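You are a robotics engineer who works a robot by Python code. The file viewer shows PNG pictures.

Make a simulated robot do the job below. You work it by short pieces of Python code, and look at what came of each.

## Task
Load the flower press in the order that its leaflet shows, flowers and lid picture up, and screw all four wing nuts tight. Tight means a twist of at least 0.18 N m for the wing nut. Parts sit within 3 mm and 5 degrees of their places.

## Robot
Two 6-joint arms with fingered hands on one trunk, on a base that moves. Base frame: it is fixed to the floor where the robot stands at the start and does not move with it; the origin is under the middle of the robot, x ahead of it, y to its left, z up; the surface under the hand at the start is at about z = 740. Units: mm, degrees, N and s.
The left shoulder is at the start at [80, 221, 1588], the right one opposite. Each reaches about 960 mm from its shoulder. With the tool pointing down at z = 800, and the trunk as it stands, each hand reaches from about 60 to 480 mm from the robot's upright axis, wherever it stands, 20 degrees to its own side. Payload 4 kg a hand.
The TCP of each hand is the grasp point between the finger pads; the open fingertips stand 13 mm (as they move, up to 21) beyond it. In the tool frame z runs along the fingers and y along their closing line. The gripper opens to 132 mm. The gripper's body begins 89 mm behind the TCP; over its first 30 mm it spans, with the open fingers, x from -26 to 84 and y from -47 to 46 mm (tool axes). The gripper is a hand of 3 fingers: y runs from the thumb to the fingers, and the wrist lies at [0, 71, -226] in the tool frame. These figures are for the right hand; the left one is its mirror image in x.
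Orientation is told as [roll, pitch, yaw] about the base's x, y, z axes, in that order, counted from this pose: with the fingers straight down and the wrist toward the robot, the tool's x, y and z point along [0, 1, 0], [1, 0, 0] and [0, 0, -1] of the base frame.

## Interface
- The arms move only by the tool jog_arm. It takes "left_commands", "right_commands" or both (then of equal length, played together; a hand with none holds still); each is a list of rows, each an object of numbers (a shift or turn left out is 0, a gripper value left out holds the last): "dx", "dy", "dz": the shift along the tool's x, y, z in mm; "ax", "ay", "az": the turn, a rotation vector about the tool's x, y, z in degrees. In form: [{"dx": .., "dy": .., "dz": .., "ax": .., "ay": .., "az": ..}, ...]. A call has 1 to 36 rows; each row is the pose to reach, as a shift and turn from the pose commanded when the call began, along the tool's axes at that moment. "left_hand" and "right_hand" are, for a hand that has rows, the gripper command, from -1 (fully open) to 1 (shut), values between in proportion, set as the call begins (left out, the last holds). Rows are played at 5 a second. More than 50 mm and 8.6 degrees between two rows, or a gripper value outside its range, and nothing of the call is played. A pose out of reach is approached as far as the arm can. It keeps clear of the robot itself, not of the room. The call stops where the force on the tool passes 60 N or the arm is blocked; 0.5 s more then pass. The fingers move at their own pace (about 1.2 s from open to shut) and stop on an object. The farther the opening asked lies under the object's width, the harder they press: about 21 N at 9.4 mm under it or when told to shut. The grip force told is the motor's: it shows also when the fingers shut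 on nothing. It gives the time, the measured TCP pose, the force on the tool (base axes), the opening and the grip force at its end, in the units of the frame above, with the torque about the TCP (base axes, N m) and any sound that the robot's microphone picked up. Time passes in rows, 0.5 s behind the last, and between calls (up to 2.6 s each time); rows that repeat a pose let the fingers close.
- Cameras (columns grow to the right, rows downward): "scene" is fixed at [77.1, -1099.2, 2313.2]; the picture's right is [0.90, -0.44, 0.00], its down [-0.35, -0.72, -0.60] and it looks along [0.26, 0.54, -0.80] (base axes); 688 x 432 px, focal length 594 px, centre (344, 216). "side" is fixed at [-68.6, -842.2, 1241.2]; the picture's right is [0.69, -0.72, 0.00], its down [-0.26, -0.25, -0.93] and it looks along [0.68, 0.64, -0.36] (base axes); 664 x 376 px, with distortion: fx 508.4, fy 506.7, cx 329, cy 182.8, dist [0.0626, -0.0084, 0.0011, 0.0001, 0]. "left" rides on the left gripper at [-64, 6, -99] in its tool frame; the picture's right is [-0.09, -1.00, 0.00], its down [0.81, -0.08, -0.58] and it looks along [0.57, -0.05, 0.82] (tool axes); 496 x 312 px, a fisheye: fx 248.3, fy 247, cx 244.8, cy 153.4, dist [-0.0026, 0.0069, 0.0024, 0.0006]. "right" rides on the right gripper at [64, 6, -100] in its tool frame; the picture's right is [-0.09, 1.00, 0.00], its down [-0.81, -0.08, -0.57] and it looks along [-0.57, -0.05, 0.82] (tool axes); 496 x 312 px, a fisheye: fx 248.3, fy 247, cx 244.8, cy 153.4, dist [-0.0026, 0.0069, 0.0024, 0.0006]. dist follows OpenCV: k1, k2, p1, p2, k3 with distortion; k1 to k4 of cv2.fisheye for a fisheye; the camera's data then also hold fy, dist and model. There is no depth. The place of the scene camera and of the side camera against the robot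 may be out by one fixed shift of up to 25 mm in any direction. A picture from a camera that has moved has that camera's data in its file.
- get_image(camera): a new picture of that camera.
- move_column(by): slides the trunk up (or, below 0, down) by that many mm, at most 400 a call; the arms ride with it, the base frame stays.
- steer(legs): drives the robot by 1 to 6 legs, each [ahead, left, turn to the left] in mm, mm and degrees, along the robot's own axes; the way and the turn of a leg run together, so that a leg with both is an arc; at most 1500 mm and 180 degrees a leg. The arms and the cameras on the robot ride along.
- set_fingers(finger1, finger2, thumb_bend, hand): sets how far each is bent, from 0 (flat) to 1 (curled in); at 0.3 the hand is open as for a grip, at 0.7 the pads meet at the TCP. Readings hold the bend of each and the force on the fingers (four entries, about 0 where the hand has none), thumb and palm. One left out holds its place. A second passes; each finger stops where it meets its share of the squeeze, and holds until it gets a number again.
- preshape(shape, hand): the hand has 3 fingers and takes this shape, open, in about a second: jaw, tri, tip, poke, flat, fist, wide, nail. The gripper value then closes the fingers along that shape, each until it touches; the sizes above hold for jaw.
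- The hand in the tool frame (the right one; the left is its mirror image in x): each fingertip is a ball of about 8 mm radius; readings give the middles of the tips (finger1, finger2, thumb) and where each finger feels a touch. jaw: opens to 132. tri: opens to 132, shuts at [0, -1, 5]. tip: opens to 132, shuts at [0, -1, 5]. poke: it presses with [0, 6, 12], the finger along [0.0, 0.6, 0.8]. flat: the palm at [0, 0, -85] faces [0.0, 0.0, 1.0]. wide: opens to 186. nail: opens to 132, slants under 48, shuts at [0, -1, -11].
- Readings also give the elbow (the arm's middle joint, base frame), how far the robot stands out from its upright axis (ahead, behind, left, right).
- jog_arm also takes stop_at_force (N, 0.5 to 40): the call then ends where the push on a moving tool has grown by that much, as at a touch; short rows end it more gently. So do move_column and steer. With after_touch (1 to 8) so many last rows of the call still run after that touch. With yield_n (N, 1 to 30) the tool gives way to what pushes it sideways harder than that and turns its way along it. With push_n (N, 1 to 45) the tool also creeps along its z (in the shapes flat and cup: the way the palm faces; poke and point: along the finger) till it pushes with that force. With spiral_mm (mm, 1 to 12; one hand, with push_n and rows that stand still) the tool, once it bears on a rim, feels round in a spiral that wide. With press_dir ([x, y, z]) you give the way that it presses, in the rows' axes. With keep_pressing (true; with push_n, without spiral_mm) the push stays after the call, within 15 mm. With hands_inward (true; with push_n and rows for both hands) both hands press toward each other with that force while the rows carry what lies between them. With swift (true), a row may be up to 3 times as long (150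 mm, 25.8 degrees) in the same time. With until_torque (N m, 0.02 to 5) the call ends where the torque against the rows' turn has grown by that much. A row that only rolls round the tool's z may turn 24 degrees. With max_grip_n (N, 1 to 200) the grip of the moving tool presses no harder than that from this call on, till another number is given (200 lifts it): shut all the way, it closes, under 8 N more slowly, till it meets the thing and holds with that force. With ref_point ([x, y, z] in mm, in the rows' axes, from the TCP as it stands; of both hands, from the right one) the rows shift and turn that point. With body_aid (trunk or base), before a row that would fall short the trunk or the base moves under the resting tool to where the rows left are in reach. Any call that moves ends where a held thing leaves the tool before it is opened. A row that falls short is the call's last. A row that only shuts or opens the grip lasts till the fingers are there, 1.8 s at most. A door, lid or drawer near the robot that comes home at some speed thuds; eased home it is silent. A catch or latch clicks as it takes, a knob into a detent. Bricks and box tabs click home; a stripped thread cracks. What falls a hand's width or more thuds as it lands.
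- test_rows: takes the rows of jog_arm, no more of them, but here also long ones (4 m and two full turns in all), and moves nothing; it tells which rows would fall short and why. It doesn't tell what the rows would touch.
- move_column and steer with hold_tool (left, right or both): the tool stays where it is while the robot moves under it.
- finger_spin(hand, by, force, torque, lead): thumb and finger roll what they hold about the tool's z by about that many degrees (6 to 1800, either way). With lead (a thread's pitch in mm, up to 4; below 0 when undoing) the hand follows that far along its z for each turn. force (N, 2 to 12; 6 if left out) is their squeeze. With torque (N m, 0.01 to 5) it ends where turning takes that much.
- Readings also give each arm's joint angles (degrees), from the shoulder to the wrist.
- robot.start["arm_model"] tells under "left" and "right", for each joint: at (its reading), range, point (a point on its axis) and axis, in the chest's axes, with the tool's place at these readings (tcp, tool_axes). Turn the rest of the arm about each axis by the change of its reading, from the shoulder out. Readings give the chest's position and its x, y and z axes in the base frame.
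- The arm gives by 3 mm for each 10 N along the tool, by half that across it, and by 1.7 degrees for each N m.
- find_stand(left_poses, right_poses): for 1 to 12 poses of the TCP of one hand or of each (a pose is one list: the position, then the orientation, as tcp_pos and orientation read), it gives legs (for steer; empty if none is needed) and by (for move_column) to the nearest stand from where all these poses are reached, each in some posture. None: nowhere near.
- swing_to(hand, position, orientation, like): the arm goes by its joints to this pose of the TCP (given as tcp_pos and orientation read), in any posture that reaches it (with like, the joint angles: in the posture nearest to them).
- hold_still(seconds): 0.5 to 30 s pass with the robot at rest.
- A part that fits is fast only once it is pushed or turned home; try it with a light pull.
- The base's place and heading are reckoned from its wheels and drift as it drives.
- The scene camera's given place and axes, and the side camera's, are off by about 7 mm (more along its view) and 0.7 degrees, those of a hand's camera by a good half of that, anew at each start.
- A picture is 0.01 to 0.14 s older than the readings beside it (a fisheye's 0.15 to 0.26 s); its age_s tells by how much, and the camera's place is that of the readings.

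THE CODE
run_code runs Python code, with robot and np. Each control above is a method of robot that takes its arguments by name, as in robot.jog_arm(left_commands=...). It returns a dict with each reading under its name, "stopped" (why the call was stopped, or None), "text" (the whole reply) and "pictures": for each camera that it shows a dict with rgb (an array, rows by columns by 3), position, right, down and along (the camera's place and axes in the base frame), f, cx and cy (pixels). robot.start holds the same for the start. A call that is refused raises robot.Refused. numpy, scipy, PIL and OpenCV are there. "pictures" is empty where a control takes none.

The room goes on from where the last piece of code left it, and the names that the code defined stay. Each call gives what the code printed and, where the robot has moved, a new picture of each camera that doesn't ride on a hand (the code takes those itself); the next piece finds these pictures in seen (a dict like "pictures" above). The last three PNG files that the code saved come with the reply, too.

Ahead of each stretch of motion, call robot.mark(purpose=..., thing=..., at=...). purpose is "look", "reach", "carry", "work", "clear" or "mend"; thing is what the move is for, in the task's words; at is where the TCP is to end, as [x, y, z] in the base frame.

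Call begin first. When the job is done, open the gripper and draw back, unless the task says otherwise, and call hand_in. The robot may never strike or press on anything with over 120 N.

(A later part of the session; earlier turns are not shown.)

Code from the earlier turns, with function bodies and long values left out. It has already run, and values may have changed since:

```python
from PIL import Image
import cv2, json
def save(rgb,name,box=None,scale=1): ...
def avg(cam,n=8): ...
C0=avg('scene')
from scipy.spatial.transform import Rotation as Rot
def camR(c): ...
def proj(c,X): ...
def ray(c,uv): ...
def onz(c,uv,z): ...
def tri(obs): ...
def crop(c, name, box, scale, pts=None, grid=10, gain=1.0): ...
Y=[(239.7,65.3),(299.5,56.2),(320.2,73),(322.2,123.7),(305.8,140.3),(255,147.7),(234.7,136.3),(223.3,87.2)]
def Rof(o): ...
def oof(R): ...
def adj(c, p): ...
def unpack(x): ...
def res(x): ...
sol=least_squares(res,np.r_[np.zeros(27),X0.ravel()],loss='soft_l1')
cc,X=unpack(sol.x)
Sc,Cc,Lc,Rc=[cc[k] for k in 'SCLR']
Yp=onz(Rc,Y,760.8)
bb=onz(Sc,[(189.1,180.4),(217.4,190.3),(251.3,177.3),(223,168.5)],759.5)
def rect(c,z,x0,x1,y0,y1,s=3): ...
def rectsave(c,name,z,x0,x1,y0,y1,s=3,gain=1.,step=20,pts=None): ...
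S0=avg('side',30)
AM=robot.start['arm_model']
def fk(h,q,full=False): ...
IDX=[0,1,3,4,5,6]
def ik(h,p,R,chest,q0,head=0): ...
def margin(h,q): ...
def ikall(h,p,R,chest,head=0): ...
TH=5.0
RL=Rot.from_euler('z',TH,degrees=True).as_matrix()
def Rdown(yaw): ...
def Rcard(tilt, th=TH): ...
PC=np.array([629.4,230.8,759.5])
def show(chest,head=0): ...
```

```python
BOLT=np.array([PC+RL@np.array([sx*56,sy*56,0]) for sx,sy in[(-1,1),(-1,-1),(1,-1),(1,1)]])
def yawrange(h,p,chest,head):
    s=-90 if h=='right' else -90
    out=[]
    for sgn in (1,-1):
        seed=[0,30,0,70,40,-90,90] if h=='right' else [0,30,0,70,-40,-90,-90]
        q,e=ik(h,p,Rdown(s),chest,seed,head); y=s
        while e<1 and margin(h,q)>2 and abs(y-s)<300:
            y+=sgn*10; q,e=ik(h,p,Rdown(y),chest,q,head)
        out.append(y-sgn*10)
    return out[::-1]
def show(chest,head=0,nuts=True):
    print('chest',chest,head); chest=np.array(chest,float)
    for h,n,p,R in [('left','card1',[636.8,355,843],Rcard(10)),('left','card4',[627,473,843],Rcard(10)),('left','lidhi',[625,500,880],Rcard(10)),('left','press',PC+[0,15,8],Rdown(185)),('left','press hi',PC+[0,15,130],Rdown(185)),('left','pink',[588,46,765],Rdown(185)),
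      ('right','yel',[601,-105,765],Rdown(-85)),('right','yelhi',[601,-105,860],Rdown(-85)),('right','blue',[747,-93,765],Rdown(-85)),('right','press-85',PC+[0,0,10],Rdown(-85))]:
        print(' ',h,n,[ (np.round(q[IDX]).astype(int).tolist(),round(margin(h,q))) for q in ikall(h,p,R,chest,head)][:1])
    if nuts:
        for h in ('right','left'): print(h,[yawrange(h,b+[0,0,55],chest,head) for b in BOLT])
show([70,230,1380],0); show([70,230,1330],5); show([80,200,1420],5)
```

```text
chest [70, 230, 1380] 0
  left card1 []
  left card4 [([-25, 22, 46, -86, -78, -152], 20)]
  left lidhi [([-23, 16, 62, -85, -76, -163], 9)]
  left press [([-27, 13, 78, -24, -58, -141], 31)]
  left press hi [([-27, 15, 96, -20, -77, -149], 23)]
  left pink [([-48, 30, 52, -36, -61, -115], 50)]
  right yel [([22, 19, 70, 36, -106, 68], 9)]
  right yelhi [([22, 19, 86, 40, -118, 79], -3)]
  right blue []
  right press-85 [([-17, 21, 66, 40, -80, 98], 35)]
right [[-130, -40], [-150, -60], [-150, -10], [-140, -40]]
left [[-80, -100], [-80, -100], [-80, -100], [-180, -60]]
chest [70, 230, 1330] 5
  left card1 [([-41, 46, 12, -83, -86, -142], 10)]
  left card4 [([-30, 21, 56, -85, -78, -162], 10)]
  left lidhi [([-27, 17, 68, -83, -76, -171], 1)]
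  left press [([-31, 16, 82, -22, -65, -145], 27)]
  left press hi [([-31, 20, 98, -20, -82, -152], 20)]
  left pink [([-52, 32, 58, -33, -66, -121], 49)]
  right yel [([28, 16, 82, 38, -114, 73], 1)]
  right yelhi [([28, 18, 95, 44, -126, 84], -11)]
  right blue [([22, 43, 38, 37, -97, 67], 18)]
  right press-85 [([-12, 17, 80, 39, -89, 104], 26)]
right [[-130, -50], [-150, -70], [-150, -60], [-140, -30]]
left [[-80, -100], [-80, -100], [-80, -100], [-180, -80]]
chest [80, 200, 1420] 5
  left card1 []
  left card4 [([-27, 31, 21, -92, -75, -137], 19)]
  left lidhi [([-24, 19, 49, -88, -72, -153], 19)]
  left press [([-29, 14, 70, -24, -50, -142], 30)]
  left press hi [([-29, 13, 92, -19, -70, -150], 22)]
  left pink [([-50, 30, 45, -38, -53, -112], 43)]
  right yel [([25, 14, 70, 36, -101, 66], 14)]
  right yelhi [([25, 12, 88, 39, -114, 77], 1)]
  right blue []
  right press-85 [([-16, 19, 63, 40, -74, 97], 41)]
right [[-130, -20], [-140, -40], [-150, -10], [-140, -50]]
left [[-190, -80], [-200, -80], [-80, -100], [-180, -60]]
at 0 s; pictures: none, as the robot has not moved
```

```python
import time,itertools
t0=time.time()
KEY=[('left',[636.8,355,843],Rcard(10),[-30,19,0,59,-83,-83,-163]),('left',[627,473,843],Rcard(10),[-17,9,0,73,-84,-71,-168]),('left',[625,490,875],Rcard(10),[-17,9,0,73,-84,-71,-168]),
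('left',PC+[0,15,8],Rdown(185),[-18,5,0,96,-16,-65,-155]),('left',PC+[0,15,90],Rdown(185),[-18,5,0,96,-16,-65,-155]),
('right',[601,-105,765],Rdown(-85),[13,11,0,88,40,-109,82]),('right',[601,-105,830],Rdown(-85),[13,11,0,88,40,-109,82]),('right',[747,-93,765],Rdown(-85),[9,37,0,48,39,-95,76]),('right',PC+[0,0,10],Rdown(-85),[-26,23,0,73,37,-81,110])]
rs=[]
for bx,by,hd,z in itertools.product([60,95],[100,150,200],[-15,-5,5],[1290,1330,1370]):
    ms=[]
    for h,p,R,s in KEY:
        q,e=ik(h,p,R,np.array([bx,by,z],float),s,hd); ms.append(-20 if e>1 else min(margin(h,q),(q[3]-15)/1.5))
    rs.append((min(ms),bx,by,hd,z,np.round(ms).astype(int).tolist()))
rs.sort(key=lambda r:-r[0])
for r in rs[:14]: print(r)
print(time.time()-t0)
print(onz(Cc,[(300,225.5),(398,378),(256,170)],745))
```

```text
(np.float64(6.447056820151303), 60, 100, 5, 1370, [13, 16, 7, 12, 8, 15, 6, 11, 27])
(np.float64(4.879578704039005), 95, 100, 5, 1370, [17, 12, 5, 12, 9, 13, 5, 23, 33])
(np.float64(4.018615898537803), 95, 150, -5, 1370, [16, 11, 4, 19, 15, 12, 4, 5, 30])
(np.float64(3.106198386387348), 95, 100, -5, 1370, [13, 10, 3, 11, 8, 16, 8, 9, 25])
(np.float64(0.9493675154821659), 95, 150, 5, 1370, [17, 13, 6, 20, 16, 9, 1, 22, 38])
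(np.float64(-1.2574401722654613), 60, 100, 5, 1330, [12, 6, -1, 10, 7, 10, 2, 20, 33])
(np.float64(-1.6079223218986947), 60, 150, 5, 1370, [-2, 17, 8, 19, 15, 11, 3, 7, 32])
(np.float64(-1.8217884221128315), 60, 150, 5, 1330, [15, 7, 0, 17, 13, 6, -2, 18, 34])
(np.float64(-2.4735365072004214), 95, 200, 5, 1370, [4, 15, 8, 27, 22, 6, -2, 18, 34])
(np.float64(-3.18036715946576), 95, 100, 5, 1330, [8, 4, -3, 11, 8, 8, 0, 18, 37])
(np.float64(-3.40081317972232), 95, 150, -5, 1330, [7, 3, -3, 17, 13, 7, -1, 18, 35])
(np.float64(-3.804872696912639), 95, 150, 5, 1330, [11, 5, -2, 18, 14, 4, -4, 16, 33])
(np.float64(-3.874607478148718), 95, 200, -5, 1330, [10, 4, -2, 24, 19, 4, -4, 14, 31])
(np.float64(-4.746104209618721), 95, 100, -5, 1330, [5, 2, -5, 10, 7, 11, 3, 19, 31])
2.05900239944458
[[ 467.65  -23.64  745.  ]
 [ 493.   -609.46  745.  ]
 [ 430.09  261.38  745.  ]]
at 0 s; pictures: none, as the robot has not moved
```

```python
from scipy.spatial.transform import Slerp
from scipy.interpolate import PchipInterpolator
print('leaflet top',tri([(Cc,(439,202)),(Sc,(432.5,107))]), 'foot',tri([(Cc,(387,272)),(Sc,(384,253))]))
print('thermos',onz(Cc,[(406,122),(378,107),(444,160)],745))
last=dict(robot.start)
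def upd(r):
    global last
    last.update({k:v for k,v in r.items() if k!='pictures'}); return r
def pose(h): return np.array(last[h+'_tcp_pos'],float),Rof(last[h+'_orientation'])
def path(p0,R0,wps,v=35,w=7.0,n=None,ease=True):
    """smooth path through waypoints [(p,R),...]; v mm and w deg a row at most"""
    Ps=[np.array(p0,float)]+[np.array(p,float) for p,_ in wps]; Rs=[R0]+[R for _,R in wps]
    seg=[max(np.linalg.norm(Ps[i+1]-Ps[i])/v,np.degrees(Rot.from_matrix(Rs[i].T@Rs[i+1]).magnitude())/w,1e-3) for i in range(len(wps))]
    s=np.r_[0,np.cumsum(seg)]
    fp=PchipInterpolator(s,np.array(Ps)) if len(wps)>1 else (lambda u: Ps[0]+np.outer(u/s[-1],Ps[1]-Ps[0]))
    fr=Slerp(s,Rot.from_matrix(np.array(Rs)))
    N=n or int(np.ceil(s[-1]))+(2 if ease else 0)
    while True:
        wt=np.ones(N)
        if ease and N>=3: wt[0]=0.5; wt[-1]=0.35; wt[-2]=min(wt[-2],0.75)
        u=np.minimum(np.cumsum(wt)/wt.sum()*s[-1],s[-1]); pp=fp(u); rr=fr(u)
        dp=np.linalg.norm(np.diff(np.vstack([Ps[0],pp]),axis=0),axis=1).max()
        if dp<48 or n: break
        N+=1
    return [(pp[i],rr[i].as_matrix()) for i in range(N)]
def rows(p0,R0,poses):
    out=[]
    for p,R in poses:
        d=R0.T@(np.array(p)-p0); a=np.degrees(Rot.from_matrix(R0.T@R).as_rotvec())
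        out.append(dict(dx=float(d[0]),dy=float(d[1]),dz=float(d[2]),ax=float(a[0]),ay=float(a[1]),az=float(a[2])))
    return out
def chk(h,poses,chest=None,head=None,q=None,verbose=False):
    chest=np.array(last['chest position']) if chest is None else chest
    head=last['robot x, y, heading'][2] if head is None else head
    q=np.array(last[h+'_joint angles']) if q is None else q; m=99;em=0;dq=0
    for p,R in poses:
        q2,e=ik(h,p,R,chest,q,head); dq=max(dq,np.abs(q2-q).max()); q=q2; m=min(m,margin(h,q)); em=max(em,e)
        if verbose: print('   ',np.round(p),np.round(q[IDX]),round(e,1))
    print(h,len(poses),'rows; margin',round(m,1),'err',round(em,1),'max step',round(dq,1),'end',np.round(q[IDX]))
    return q
def brief(r,h):
    print(h,'t',r.get('t'),'stop',r['stopped'],'pos',r[h+'_tcp_pos'],'ori',r[h+'_orientation'],'F',r[h+'_ft_force'],'T',r[h+'_wrist_torque'],'open',r[h+'_opening'],'grip',r[h+'_finger_force'],'ff',r[h+'_finger forces'],'q',r[h+'_joint angles'])
def go(h,wps,g=None,v=35,w=7.0,hold=0,ease=True,n=None,**kw):
    p0,R0=pose(h); ps=path(p0,R0,wps,v,w,n=n,ease=ease); ps+= [ps[-1]]*hold
    a={h+'_commands':rows(p0,R0,ps)}
    if g is not None: a[h+'_hand']=float(g)
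    r=upd(robot.jog_arm(**a,**kw)); brief(r,h); return r
# stand change
BN=np.array([80,115,-216.]); HN=5.0
def before(p,R):
    Rz=Rot.from_euler('z',-HN,degrees=True).as_matrix(); return Rz@(np.array(p,float)-BN),Rz@R
Lpre=(np.array([644,245,915.]),Rcard(35))
Rpark=(np.array([640,-170,885.]),Rot.from_euler('y',-20,degrees=True).as_matrix()@Rdown(-85))
lp,lR=before(*Lpre); rp,rR=before(*Rpark); print(lp,rp)
p0,R0_=pose('left')
lmid=(np.array([610,270,1030.]),Rot.from_euler('y',-15,degrees=True).as_matrix()@Rot.from_euler('x',15,degrees=True).as_matrix()@Rdown(-85))
PL=path(*pose('left'),[lmid,(lp,lR)],w=7.5); chk('left',PL,verbose=True)
PR=path(*pose('right'),[(np.array([560,-170,1030.]),Rot.from_euler('y',-15,degrees=True).as_matrix()@Rdown(-50)),(rp,rR)],n=len(PL)); chk('right',PR,verbose=False)
r=robot.test_rows(left_commands=rows(*pose('left'),PL),right_commands=rows(*pose('right'),PR)); print(r['text'])
```

```text
leaflet top (array([ 778.71, -300.78, 1006.26]), [array([-0.5, -0.4]), array([0.9, 0.3])]) foot (array([ 633.21, -303.08,  742.73]), [array([0.2, 0.2]), array([-0.4, -0.2])])
thermos [[1015.28  230.06  745.  ]
 [ 961.49  347.32  745.  ]
 [1038.19    6.4   745.  ]]
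[ 573.18   80.35 1131.  ] [ 533.03 -332.72 1101.  ]
    [582. 352. 957.] [  12.   41.   30.  -11. -110.  -15.] 0.0
    [586. 347. 963.] [  10.   39.   35.  -16. -111.  -20.] 0.0
    [590. 341. 969.] [   8.   37.   39.  -21. -112.  -25.] 0.0
    [594. 335. 975.] [   6.   35.   43.  -26. -112.  -30.] 0.0
    [597. 329. 982.] [   4.   33.   47.  -30. -111.  -35.] 0.0
    [600. 322. 988.] [   2.   31.   51.  -35. -111.  -40.] 0.0
    [603. 315. 995.] [   0.   29.   56.  -39. -109.  -45.] 0.0
    [ 605.  307. 1001.] [  -2.   27.   59.  -43. -107.  -50.] 0.0
    [ 607.  300. 1007.] [  -4.   25.   63.  -46. -105.  -55.] 0.0
    [ 608.  292. 1014.] [  -5.   23.   67.  -49. -103.  -60.] 0.0
    [ 609.  283. 1020.] [  -7.   20.   71.  -52. -100.  -65.] 0.0
    [ 610.  275. 1026.] [ -8.  18.  75. -54. -96. -69.] 0.0
    [ 610.  266. 1033.] [-10.  17.  76. -56. -94. -75.] 0.0
    [ 610.  257. 1039.] [-11.  18.  76. -58. -94. -81.] 0.0
    [ 609.  247. 1046.] [-13.  19.  75. -60. -94. -87.] 0.0
    [ 608.  237. 1052.] [-15.  20.  74. -62. -93. -92.] 0.0
    [ 607.  226. 1059.] [-17.  21.  74. -63. -92. -98.] 0.0
    [ 606.  215. 1065.] [ -18.   21.   73.  -64.  -92. -104.] 0.0
    [ 604.  203. 1072.] [ -20.   22.   72.  -65.  -91. -110.] 0.0
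    [ 602.  191. 1078.] [ -22.   22.   72.  -66.  -90. -116.] 0.0
    [ 600.  179. 1085.] [ -24.   23.   71.  -67.  -89. -122.] 0.0
    [ 597.  166. 1091.] [ -26.   23.   71.  -67.  -89. -128.] 0.0
    [ 594.  153. 1098.] [ -28.   24.   71.  -67.  -88. -134.] 0.0
    [ 591.  140. 1104.] [ -30.   24.   71.  -67.  -87. -140.] 0.0
    [ 587.  126. 1111.] [ -32.   24.   71.  -66.  -87. -146.] 0.0
    [ 583.  111. 1117.] [ -34.   24.   71.  -65.  -86. -152.] 0.0
    [ 579.   97. 1124.] [ -36.   24.   71.  -64.  -86. -158.] 0.0
    [ 575.   86. 1129.] [ -37.   24.   72.  -63.  -86. -163.] 0.0
    [ 573.   80. 1131.] [ -38.   24.   72.  -63.  -86. -165.] 0.0
left 29 rows; margin 3.2 err 0.0 max step 6.2 end [ -38.   24.   72.  -63.  -86. -165.]
right 29 rows; margin -2.2 err 0.0 max step 4.7 end [  25.    7.  105.   45. -108.   74.]
right hand would fall short: row 2, 3, 4, 5, 6, 7, 8, 9, 10, 11, 12, 13, 14 (row 2: joint 5 at its end (1 is at the shoulder); short by 8.0 mm and 3.0 degrees; another posture of the arm reaches the last pose; with body_aid the robot looks for a place from which the rows are in reach)
left fingertips at the last pose, as now bent (base frame): [[497.0, 91.0, 1139.0], [497.0, 77.0, 1120.0], [646.0, 83.0, 1131.0]]
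right fingertips at the last pose, as now bent (base frame): [[545.0, -408.0, 1103.0], [523.0, -408.0, 1095.0], [534.0, -259.0, 1096.0]]
at 0 s; pictures: scene, side
```

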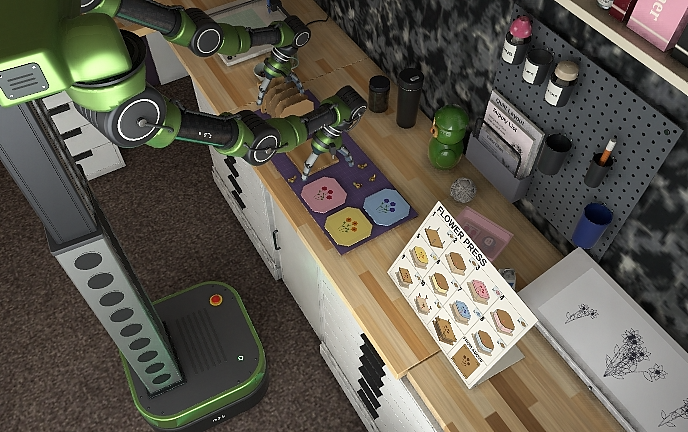

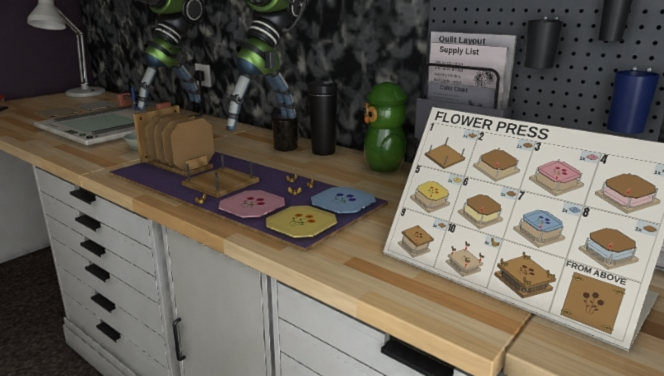

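```python
PR=path(*pose('right'),[(np.array([580,-90,995.]),Rot.from_euler('y',-18,degrees=True).as_matrix()@Rdown(-22)),(np.array([565,-220,1045.]),Rot.from_euler('y',-25,degrees=True).as_matrix()@Rdown(-60)),(rp,rR)],n=len(PL)); chk('right',PR)
r=robot.test_rows(left_commands=rows(*pose('left'),PL),right_commands=rows(*pose('right'),PR)); print(r['text'])
if 'fall short:' not in r['text']:
    robot.mark(purpose='reach',thing='first card',at=Lpre[0].tolist())
    r=upd(robot.jog_arm(left_commands=rows(*pose('left'),PL),right_commands=rows(*pose('right'),PR))); print(r['text'])
```

```text
right 29 rows; margin -0.4 err 0.0 max step 5.6 end [  25.    7.  105.   45. -108.   74.]
every row is in reach
left fingertips at the last pose, as now bent (base frame): [[497.0, 91.0, 1139.0], [497.0, 77.0, 1120.0], [646.0, 83.0, 1131.0]]
right fingertips at the last pose, as now bent (base frame): [[545.0, -408.0, 1103.0], [523.0, -408.0, 1095.0], [534.0, -259.0, 1096.0]]
t: 7.2
left_tcp_pos: [570.3, 79.8, 1134.1]
left_orientation: [-55.2, 0.3, -180.1]
left_ft_force: [-0.8, -0.6, 0.4]
left_wrist_torque: [0.0, 0.01, 0.0]
left_opening: 132.0
left_finger_force: 0.1
left_shape: jaw
left_bend: [0.3, 0.3, 0.3]
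left_finger forces: [0.0, 0.0, 0.0, 0.0, 0.0, 0.0]
left_fingertips: [[-12.4, 73.8, 5.4], [11.6, 74.4, 5.0], [-0.5, -74.6, 3.9]]
left_joint angles: [-37.9, 23.5, 0.0, 73.5, -63.5, -86.1, -165.2]
left_elbow: [227.0, 104.8, 1257.8]
right_tcp_pos: [531.4, -333.9, 1102.5]
right_orientation: [20.1, -1.5, -90.1]
right_ft_force: [0.1, 0.7, 0.2]
right_wrist_torque: [0.02, -0.01, -0.01]
right_opening: 132.1
right_finger_force: 0.0
right_shape: jaw
right_bend: [0.3, 0.3, 0.3]
right_finger forces: [0.0, 0.0, 0.0, 0.0, 0.1, 0.0]
right_fingertips: [[12.5, 73.8, 5.4], [-12.1, 74.2, 5.1], [-0.3, -75.6, 3.9]]
right_joint angles: [25.4, 6.8, 0.0, 106.1, 45.3, -108.1, 73.7]
right_elbow: [153.0, -254.7, 1223.7]
left joints allow a turn about the tool's z of: [0.0, -70.0]
right joints allow a turn about the tool's z of: [100.0, -10.0]
trunk travel left (down, up): [-840.0, 0.0]
robot x, y, heading: [0.5, -2.1, -0.0]
stands out: [657.0, 290.0, 320.0, 460.0]
chest position: [3.7, -2.1, 1585.9]
chest axes: [[1.0, 0.0, -0.0023], [0.0, 1.0, 0.001], [0.0023, -0.001, 1.0]]
at 7 s; pictures: scene, side
```

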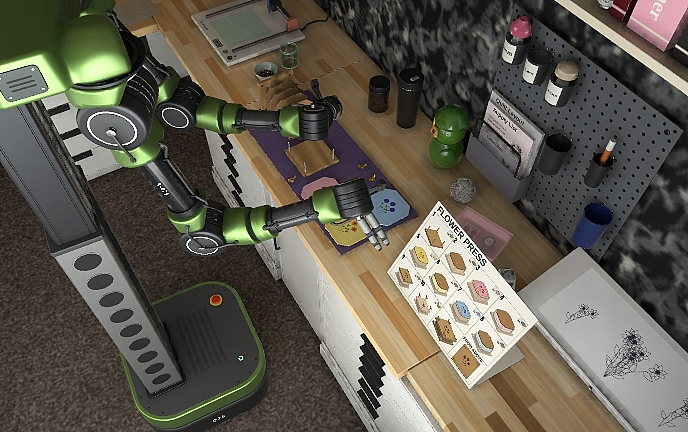

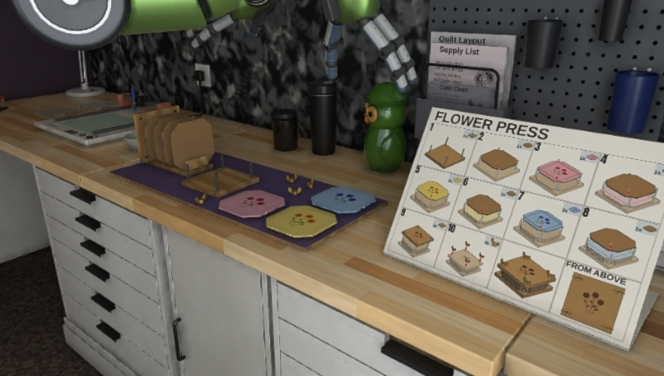

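```python
L1=avg('left'); R1=avg('right'); C1=avg('scene',16); S1=avg('side',16); ST1=dict(last)
crop(C1,'a.png',(245,55,385,215),8,gain=1.3)
crop(L1,'b.png',(0,0,496,312),3,gain=1.2,grid=20)
robot.mark(purpose='reach',thing='first card',at=Lpre[0].tolist())
r=upd(robot.steer(legs=[[85,113,5]])); print(r['text'])
```

```text
t: 9.5
left_tcp_pos: [640.9, 240.7, 1131.9]
left_orientation: [-55.3, 0.4, -175.2]
left_ft_force: [0.5, 0.3, -0.2]
left_wrist_torque: [0.03, -0.01, -0.02]
left_opening: 132.0
left_finger_force: 0.1
left_shape: jaw
left_bend: [0.3, 0.3, 0.3]
left_finger forces: [0.1, 0.0, 0.0, 0.0, 0.0, 0.1]
left_fingertips: [[-12.4, 73.8, 5.4], [11.6, 74.4, 5.0], [-0.5, -74.6, 3.9]]
left_joint angles: [-37.9, 23.5, 0.0, 73.5, -63.5, -86.0, -165.2]
left_elbow: [296.4, 241.2, 1258.9]
right_tcp_pos: [637.2, -175.3, 1101.8]
right_orientation: [20.2, -1.5, -85.3]
right_ft_force: [0.6, -0.3, 0.0]
right_wrist_torque: [-0.04, -0.03, -0.02]
right_opening: 132.1
right_finger_force: 0.0
right_shape: jaw
right_bend: [0.3, 0.3, 0.3]
right_finger forces: [0.0, 0.0, 0.0, 0.1, 0.0, 0.0]
right_fingertips: [[12.5, 73.8, 5.4], [-12.1, 74.2, 5.1], [-0.3, -75.6, 3.9]]
right_joint angles: [25.3, 6.8, 0.0, 106.1, 45.3, -108.0, 73.7]
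right_elbow: [257.0, -127.4, 1223.4]
trunk travel left (down, up): [-840.0, 0.0]
robot x, y, heading: [84.9, 113.3, 4.6]
stands out: [657.0, 290.0, 318.0, 461.0]
chest position: [81.7, 111.8, 1587.5]
chest axes: [[0.9965, 0.0836, -0.0016], [-0.0836, 0.9965, 0.002], [0.0018, -0.0018, 1.0]]
at 10 s; pictures: scene, side, a.png, b.png
```

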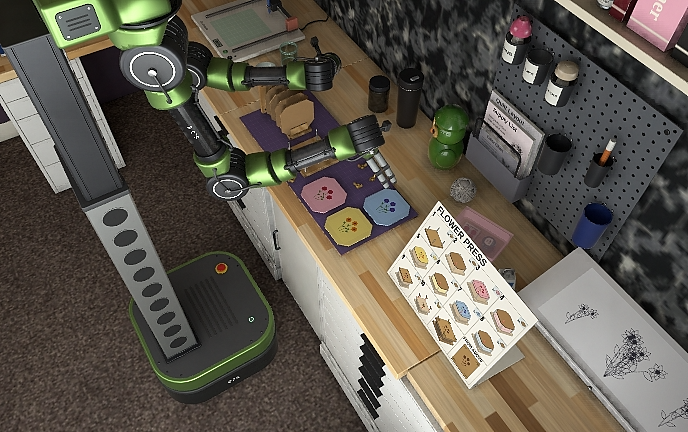

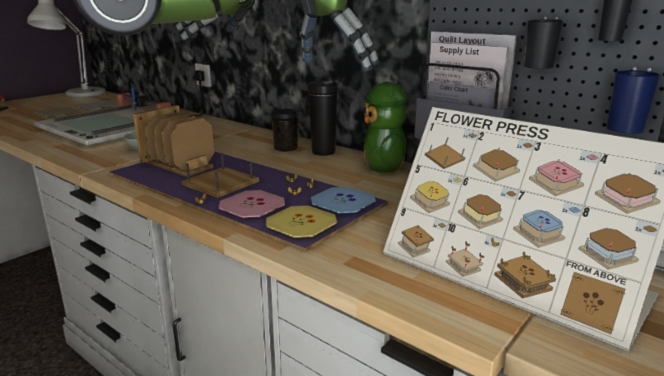

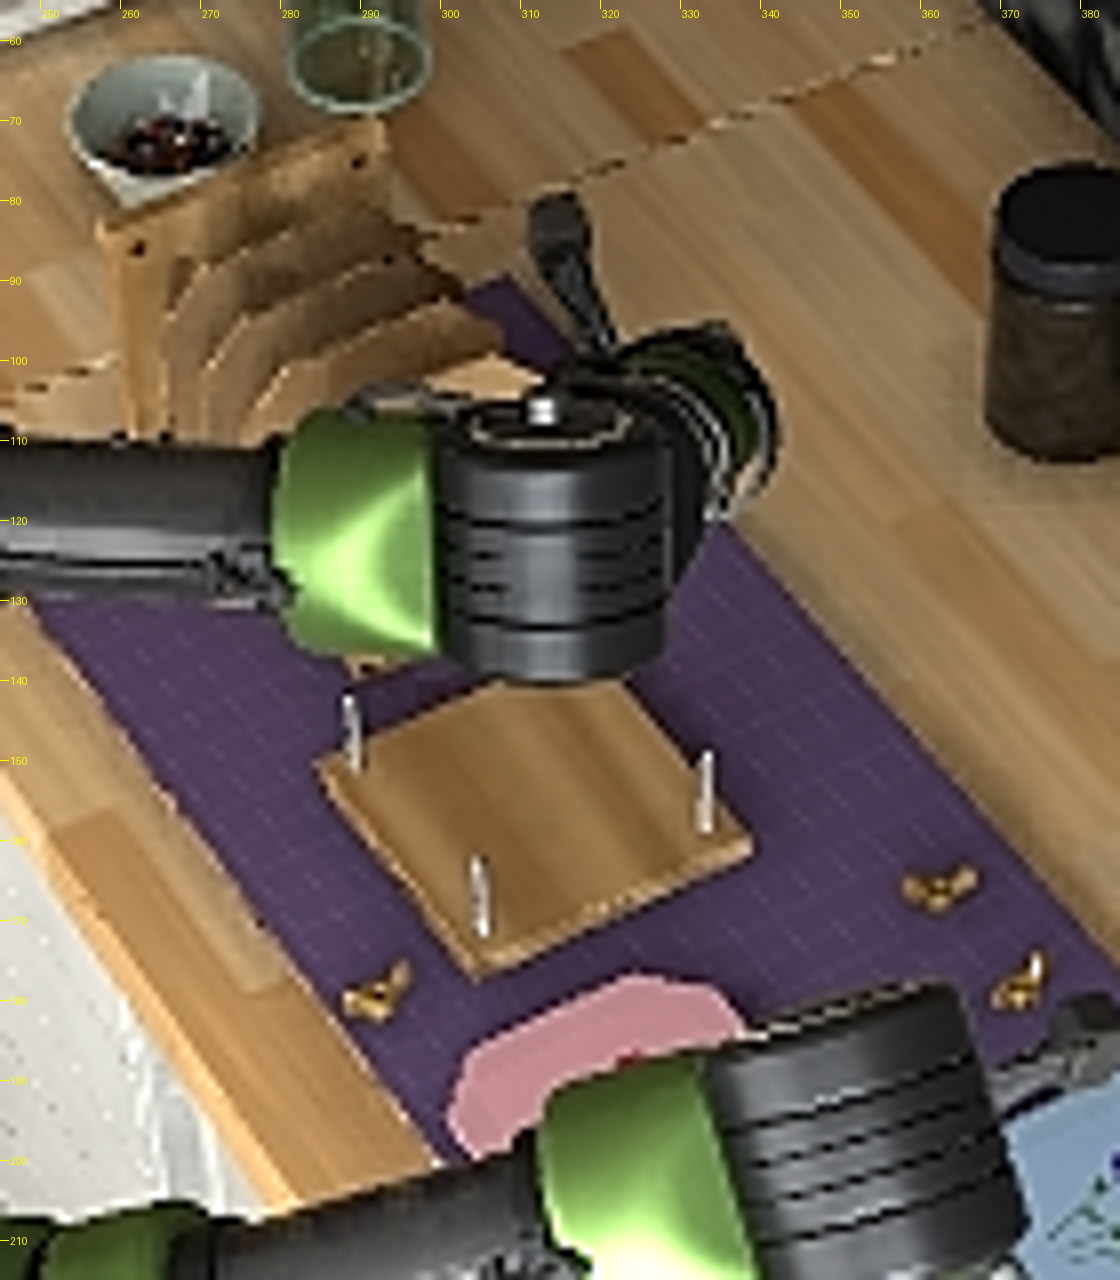

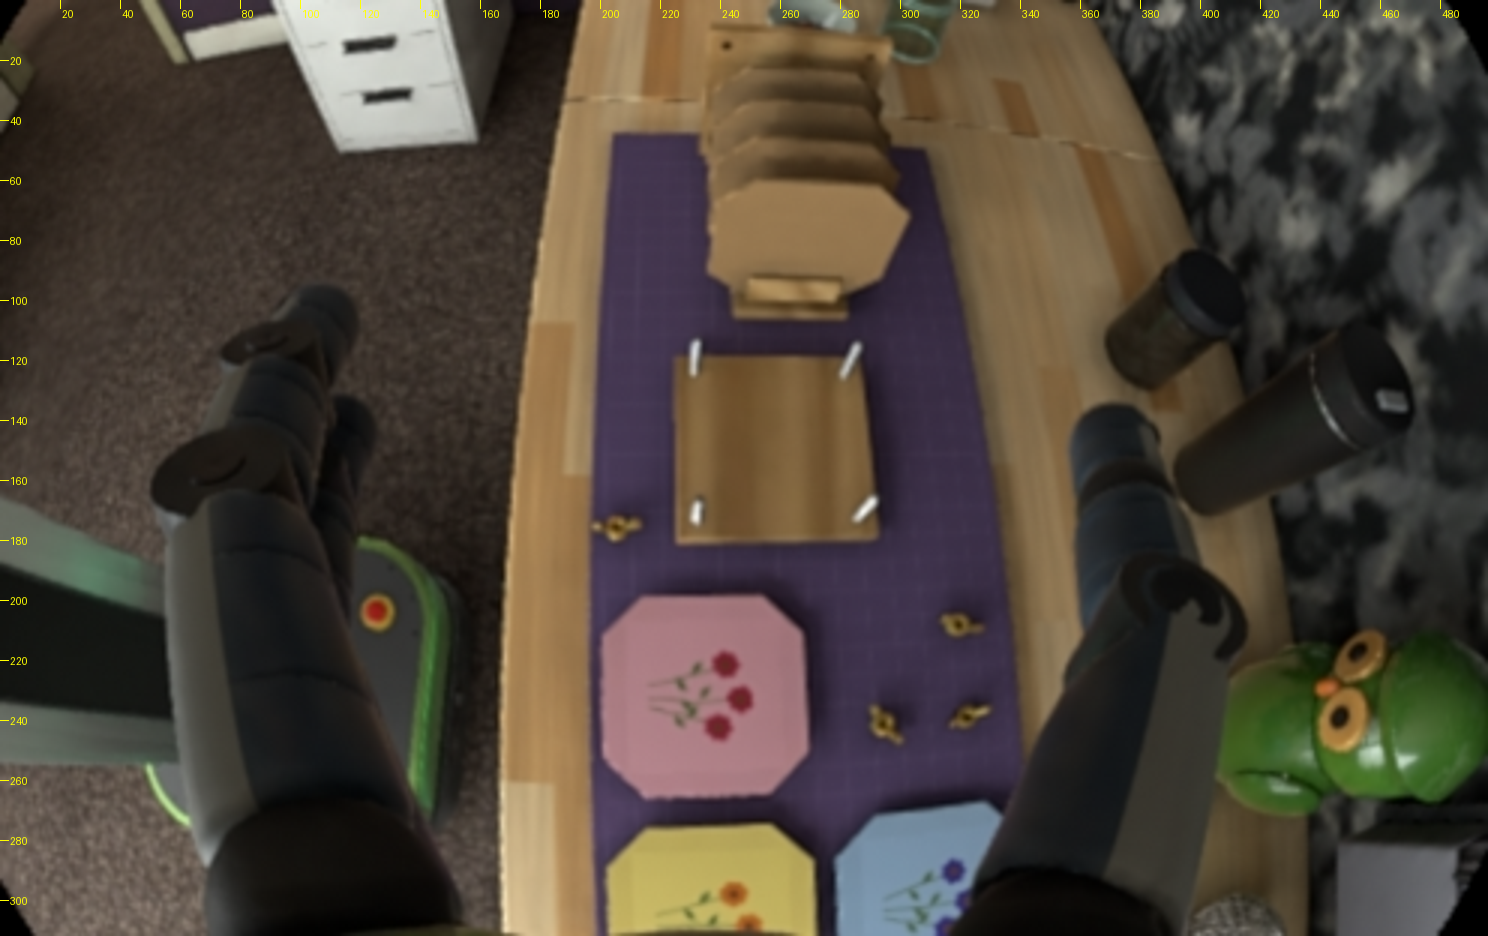

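```python
L2=avg('left'); R2=avg('right'); ST2=dict(last)
robot.mark(purpose='reach',thing='first card',at=Lpre[0].tolist())
r=upd(robot.move_column(by=-218)); brief(r,'left'); brief(r,'right')
r=upd(robot.preshape(shape='wide',hand='left')); print(r['text'])
L3=avg('left'); R3=avg('right'); S3=avg('side'); C3=avg('scene'); ST3=dict(last)
crop(L3,'a.png',(0,0,496,312),3,gain=1.2,grid=20)
crop(R3,'b.png',(0,0,496,312),3,gain=1.2,grid=20)
```

```text
left t 12.8 stop None pos [641.2, 241.1, 915.5] ori [-55.2, 0.4, -175.1] F [0.0, 0.1, -0.7] T [0.0, -0.01, 0.01] open 132.0 grip 0.0 ff [0.0, 0.1, 0.0, 0.0, 0.0, 0.0] q [-38.0, 23.5, 0.0, 73.1, -63.6, -85.9, -164.9]
right t 12.8 stop None pos [638.2, -173.5, 885.6] ori [20.1, -1.5, -85.3] F [0.3, -0.4, 0.0] T [0.03, 0.02, -0.02] open 132.1 grip 0.0 ff [0.0, 0.1, 0.0, 0.0, 0.1, 0.0] q [25.4, 6.7, 0.0, 105.9, 45.3, -107.9, 73.5]
t: 13.7
left_tcp_pos: [641.3, 241.1, 915.0]
left_orientation: [-55.2, 0.4, -175.2]
left_ft_force: [-0.5, 0.0, 0.5]
left_wrist_torque: [0.03, -0.01, 0.04]
left_opening: 185.1
left_finger_force: 0.2
left_shape: wide
left_bend: [0.03, 0.03, 0.19]
left_finger forces: [0.1, 0.0, 0.0, 0.0, 0.0, 0.1]
left_fingertips: [[-12.1, 102.5, -11.5], [12.4, 101.2, -11.9], [-0.7, -104.1, -12.9]]
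left_joint angles: [-38.0, 23.5, 0.0, 73.0, -63.6, -85.9, -164.8]
left_elbow: [294.2, 241.9, 1045.0]
right_tcp_pos: [638.3, -173.9, 884.9]
right_orientation: [20.1, -1.5, -85.3]
right_ft_force: [0.0, -0.2, -0.5]
right_wrist_torque: [-0.04, -0.01, -0.02]
right_opening: 132.1
right_finger_force: 0.0
right_shape: jaw
right_bend: [0.3, 0.3, 0.3]
right_finger forces: [0.0, 0.1, 0.0, 0.0, 0.0, 0.0]
right_fingertips: [[12.5, 73.8, 5.4], [-12.1, 74.2, 5.1], [-0.3, -75.6, 3.9]]
right_joint angles: [25.4, 6.7, 0.0, 105.8, 45.3, -107.8, 73.4]
right_elbow: [253.5, -130.5, 1002.5]
trunk travel left (down, up): [-622.0, 218.0]
robot x, y, heading: [85.0, 113.4, 4.6]
stands out: [686.0, 290.0, 320.0, 461.0]
chest position: [82.5, 113.9, 1372.5]
chest axes: [[0.9965, 0.0838, -0.0023], [-0.0838, 0.9965, 0.0011], [0.0024, -0.0009, 1.0]]
at 14 s; pictures: scene, side, a.png, b.png
```

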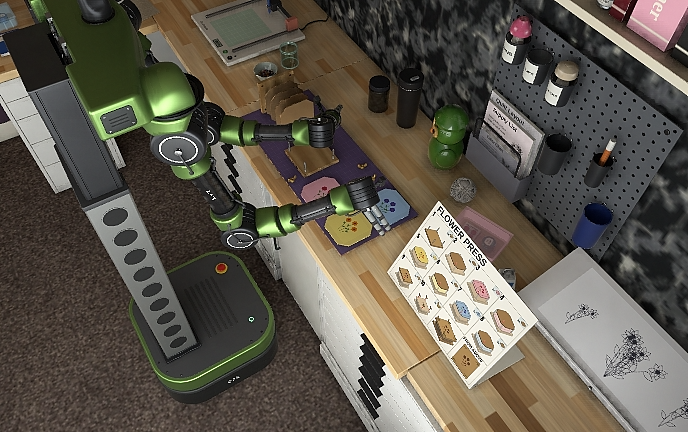

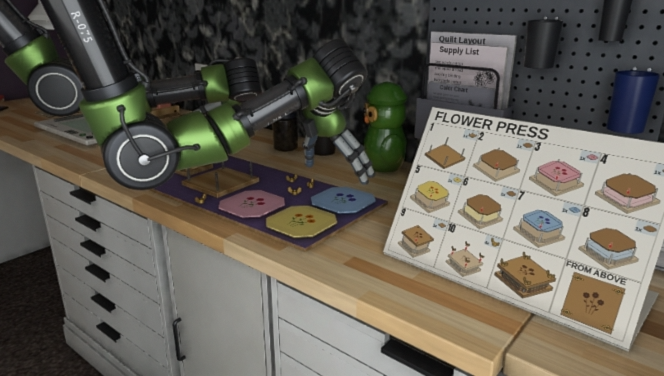

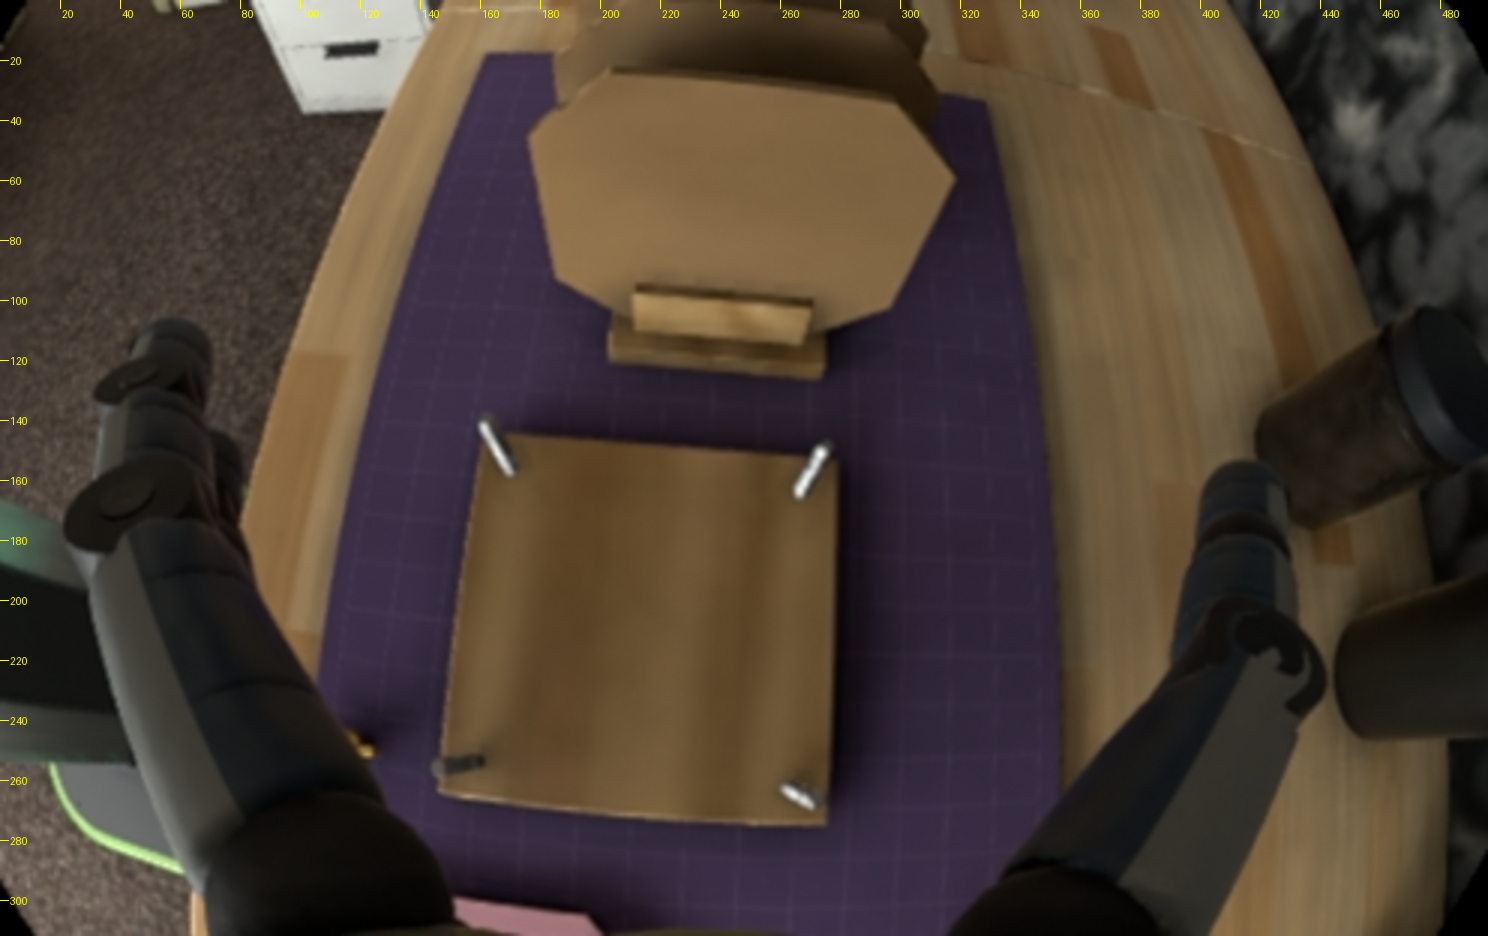

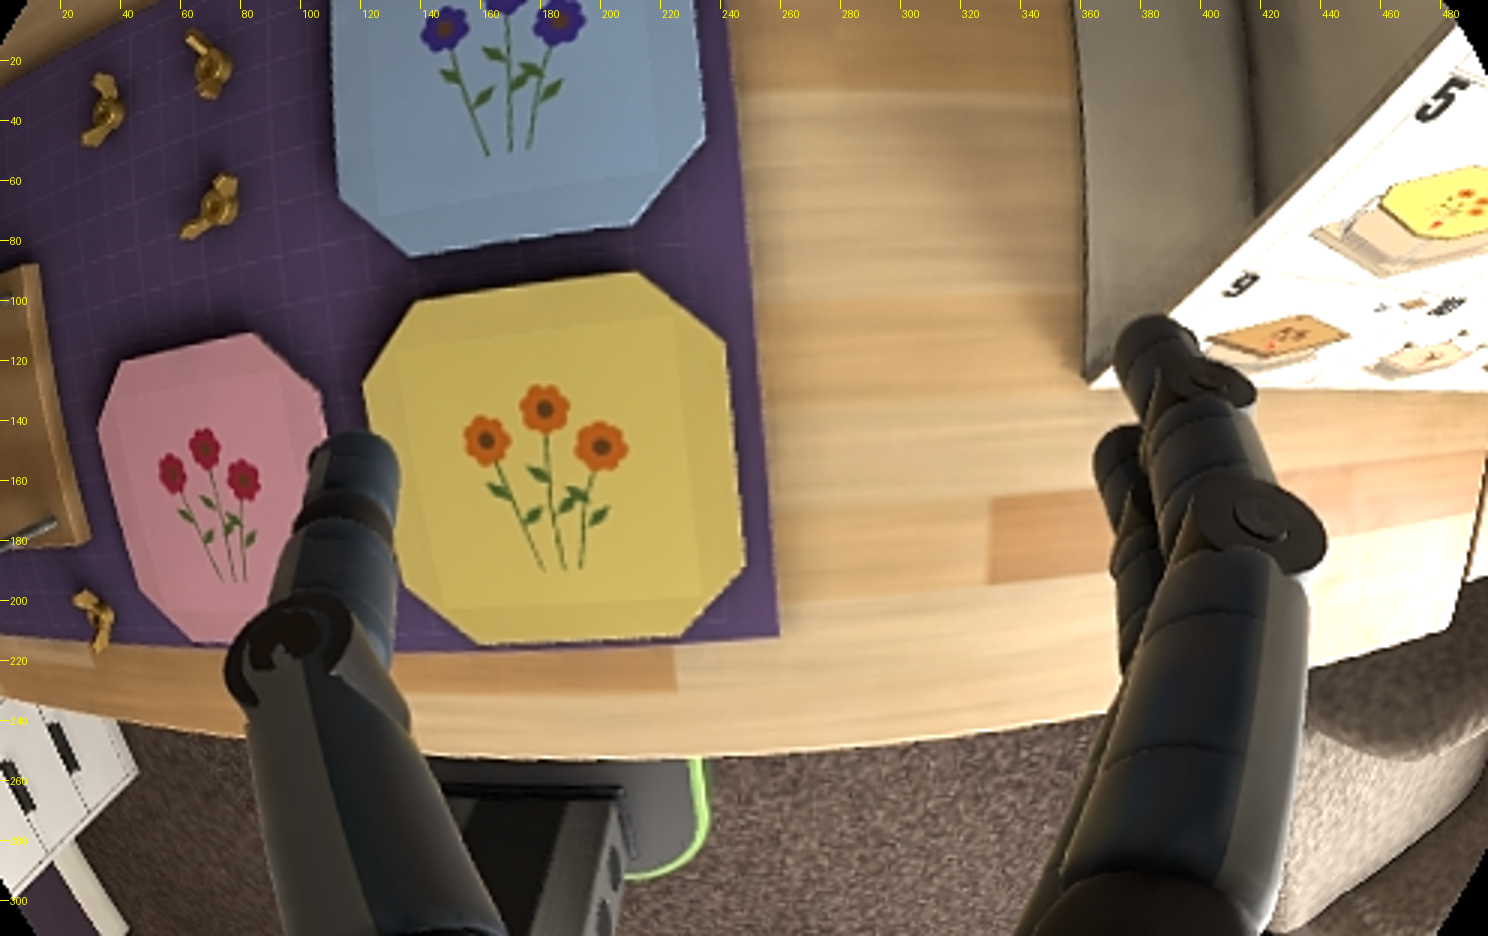

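```python
from scipy.ndimage import map_coordinates
def octa(w=132.,c=26.):
    a=w/2; b=a-c
    return np.array([[a,-b],[a,b],[b,a],[-b,a],[-a,b],[-a,-b],[-b,-a],[b,-a]])
def sq(w,h=None):
    h=h or w; return np.array([[w/2,-h/2],[w/2,h/2],[-w/2,h/2],[-w/2,-h/2]])
def Rz(a): return Rot.from_euler('z',a,degrees=True).as_matrix()
def Rx(a): return Rot.from_euler('x',a,degrees=True).as_matrix()
def Ry(a): return Rot.from_euler('y',a,degrees=True).as_matrix()
def slabpt(poly,c,R,th,i,t,low):
    p=poly[i]*(1-t)[:,None]+poly[(i+1)%len(poly)]*t[:,None]
    return c+np.c_[p,-th*low]@R.T
def sample_edges(cam,poly,c,R,th,edges=None,win=3.5,step=5.,ming=6,mode='sil',mask=None):
    """returns arrays i,t,low,uv,n of found edge points. c: centre of top face"""
    out=[]; img=np.asarray(cam['rgb'],float); H,W=img.shape[:2]
    for i in (edges if edges is not None else range(len(poly))):
        a,b=poly[i],poly[(i+1)%len(poly)]; nrm=R@np.r_[(b-a)[1],-(b-a)[0],0]
        mid=c+R@np.r_[(a+b)/2,0]
        vis=np.dot(nrm,cam['position']-mid)>0
        front=np.dot(R[:,2],cam['position']-c)>0
        low=float((vis if front else not vis)) if mode=='sil' else 0.
        e=proj(cam,slabpt(poly,c,R,th,np.array([i,i]),np.array([0.,1]),np.full(2,low)))
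        N=int(np.clip(np.linalg.norm(e[1]-e[0])/step,2,16)); t=(np.arange(N)+0.5)/N*0.8+0.1
        ii=np.full(N,i); ll=np.full(N,low)
        uv=proj(cam,slabpt(poly,c,R,th,ii,t,ll)); uv2=proj(cam,slabpt(poly,c,R,th,ii,t+0.01,ll))
        d=uv2-uv; d/=np.linalg.norm(d,axis=1)[:,None]; n=np.c_[d[:,1],-d[:,0]]
        s=np.arange(-win-1,win+1.01,0.25)
        for k in range(N):
            if not(4<uv[k,0]<W-4 and 4<uv[k,1]<H-4): continue
            if mask is not None and mask[int(uv[k,1]),int(uv[k,0])]: continue
            prof=0
            for o in(-1,0,1):
                q=uv[k]+s[:,None]*n[k]+o*d[k]-0.5
                prof=prof+np.stack([map_coordinates(img[...,ch],[q[:,1],q[:,0]],order=1,mode='nearest') for ch in range(3)],1)/3
            g=np.linalg.norm(prof[4:]-prof[:-4],axis=1); sc=s[2:-2]
            j=np.argmax(g)
            if g[j]<ming or j<3 or j>len(g)-4: continue
            lo=j; hi=j
            while lo>0 and g[lo-1]>0.5*g[j]: lo-=1
            while hi<len(g)-1 and g[hi+1]>0.5*g[j]: hi+=1
            wv=g[lo:hi+1]-0.5*g[j]; s0=(sc[lo:hi+1]*wv).sum()/wv.sum()
            out.append((i,t[k],low,*(uv[k]+s0*n[k]),*n[k]))
    return np.array(out).reshape(-1,7)
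def edgeres(cam,poly,c,R,th,E):
    if len(E)==0: return np.zeros(0)
    uv=proj(cam,slabpt(poly,c,R,th,E[:,0].astype(int),E[:,1],E[:,2]))
    return ((uv-E[:,3:5])*E[:,5:7]).sum(1)
def outline(cam,poly,c,R,th=0):
    t=np.linspace(0,1,6); return np.vstack([proj(cam,slabpt(poly,c,R,th,np.full(6,i),t,np.zeros(6))) for i in range(len(poly))])
HE={'L':sol.x[15:21].copy(),'R':sol.x[21:27].copy()}
def Rvert(yaw,lean): return Rz(yaw)@Rx(90-lean)   # face normal toward -y, leaning back by lean
G=dict(press=[628.5,230.5,759.5,5],pink=[588,46.5,760.8,5],yellow=[601.3,-105.5,760.8,5],blue=[748,-92.5,760.8,5],card1=[636.8,355,826,4.7,0],mat=[651,184,749,4.7],dims=[132,26,140,3,10,296,720])
def geom(G,n):
    d=G['dims']; g=G[n]
    if n=='press': return sq(d[2]),np.array(g[:3]),Rz(g[3]),d[4]
    if n=='mat': return sq(d[5],d[6]),np.array(g[:3]),Rz(g[3]),0
    if n.startswith('card'): return octa(d[0],d[1]),np.array(g[:3]),Rvert(g[3],g[4]),d[3]
    return octa(d[0],d[1]),np.array(g[:3]),Rz(g[3]),d[3]
for nm,c,k in(('a.png',L3,'L'),('b.png',R3,'R'),('c.png',L2,'L')):
    c=adj(c,HE[k]); crop(c,nm,(0,0,496,312),3,gain=1.2,grid=20,pts=np.vstack([outline(c,*geom(G,n)) for n in G if n!='dims']))
```

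```text
at 14 s; pictures: a.png, b.png, c.png
```

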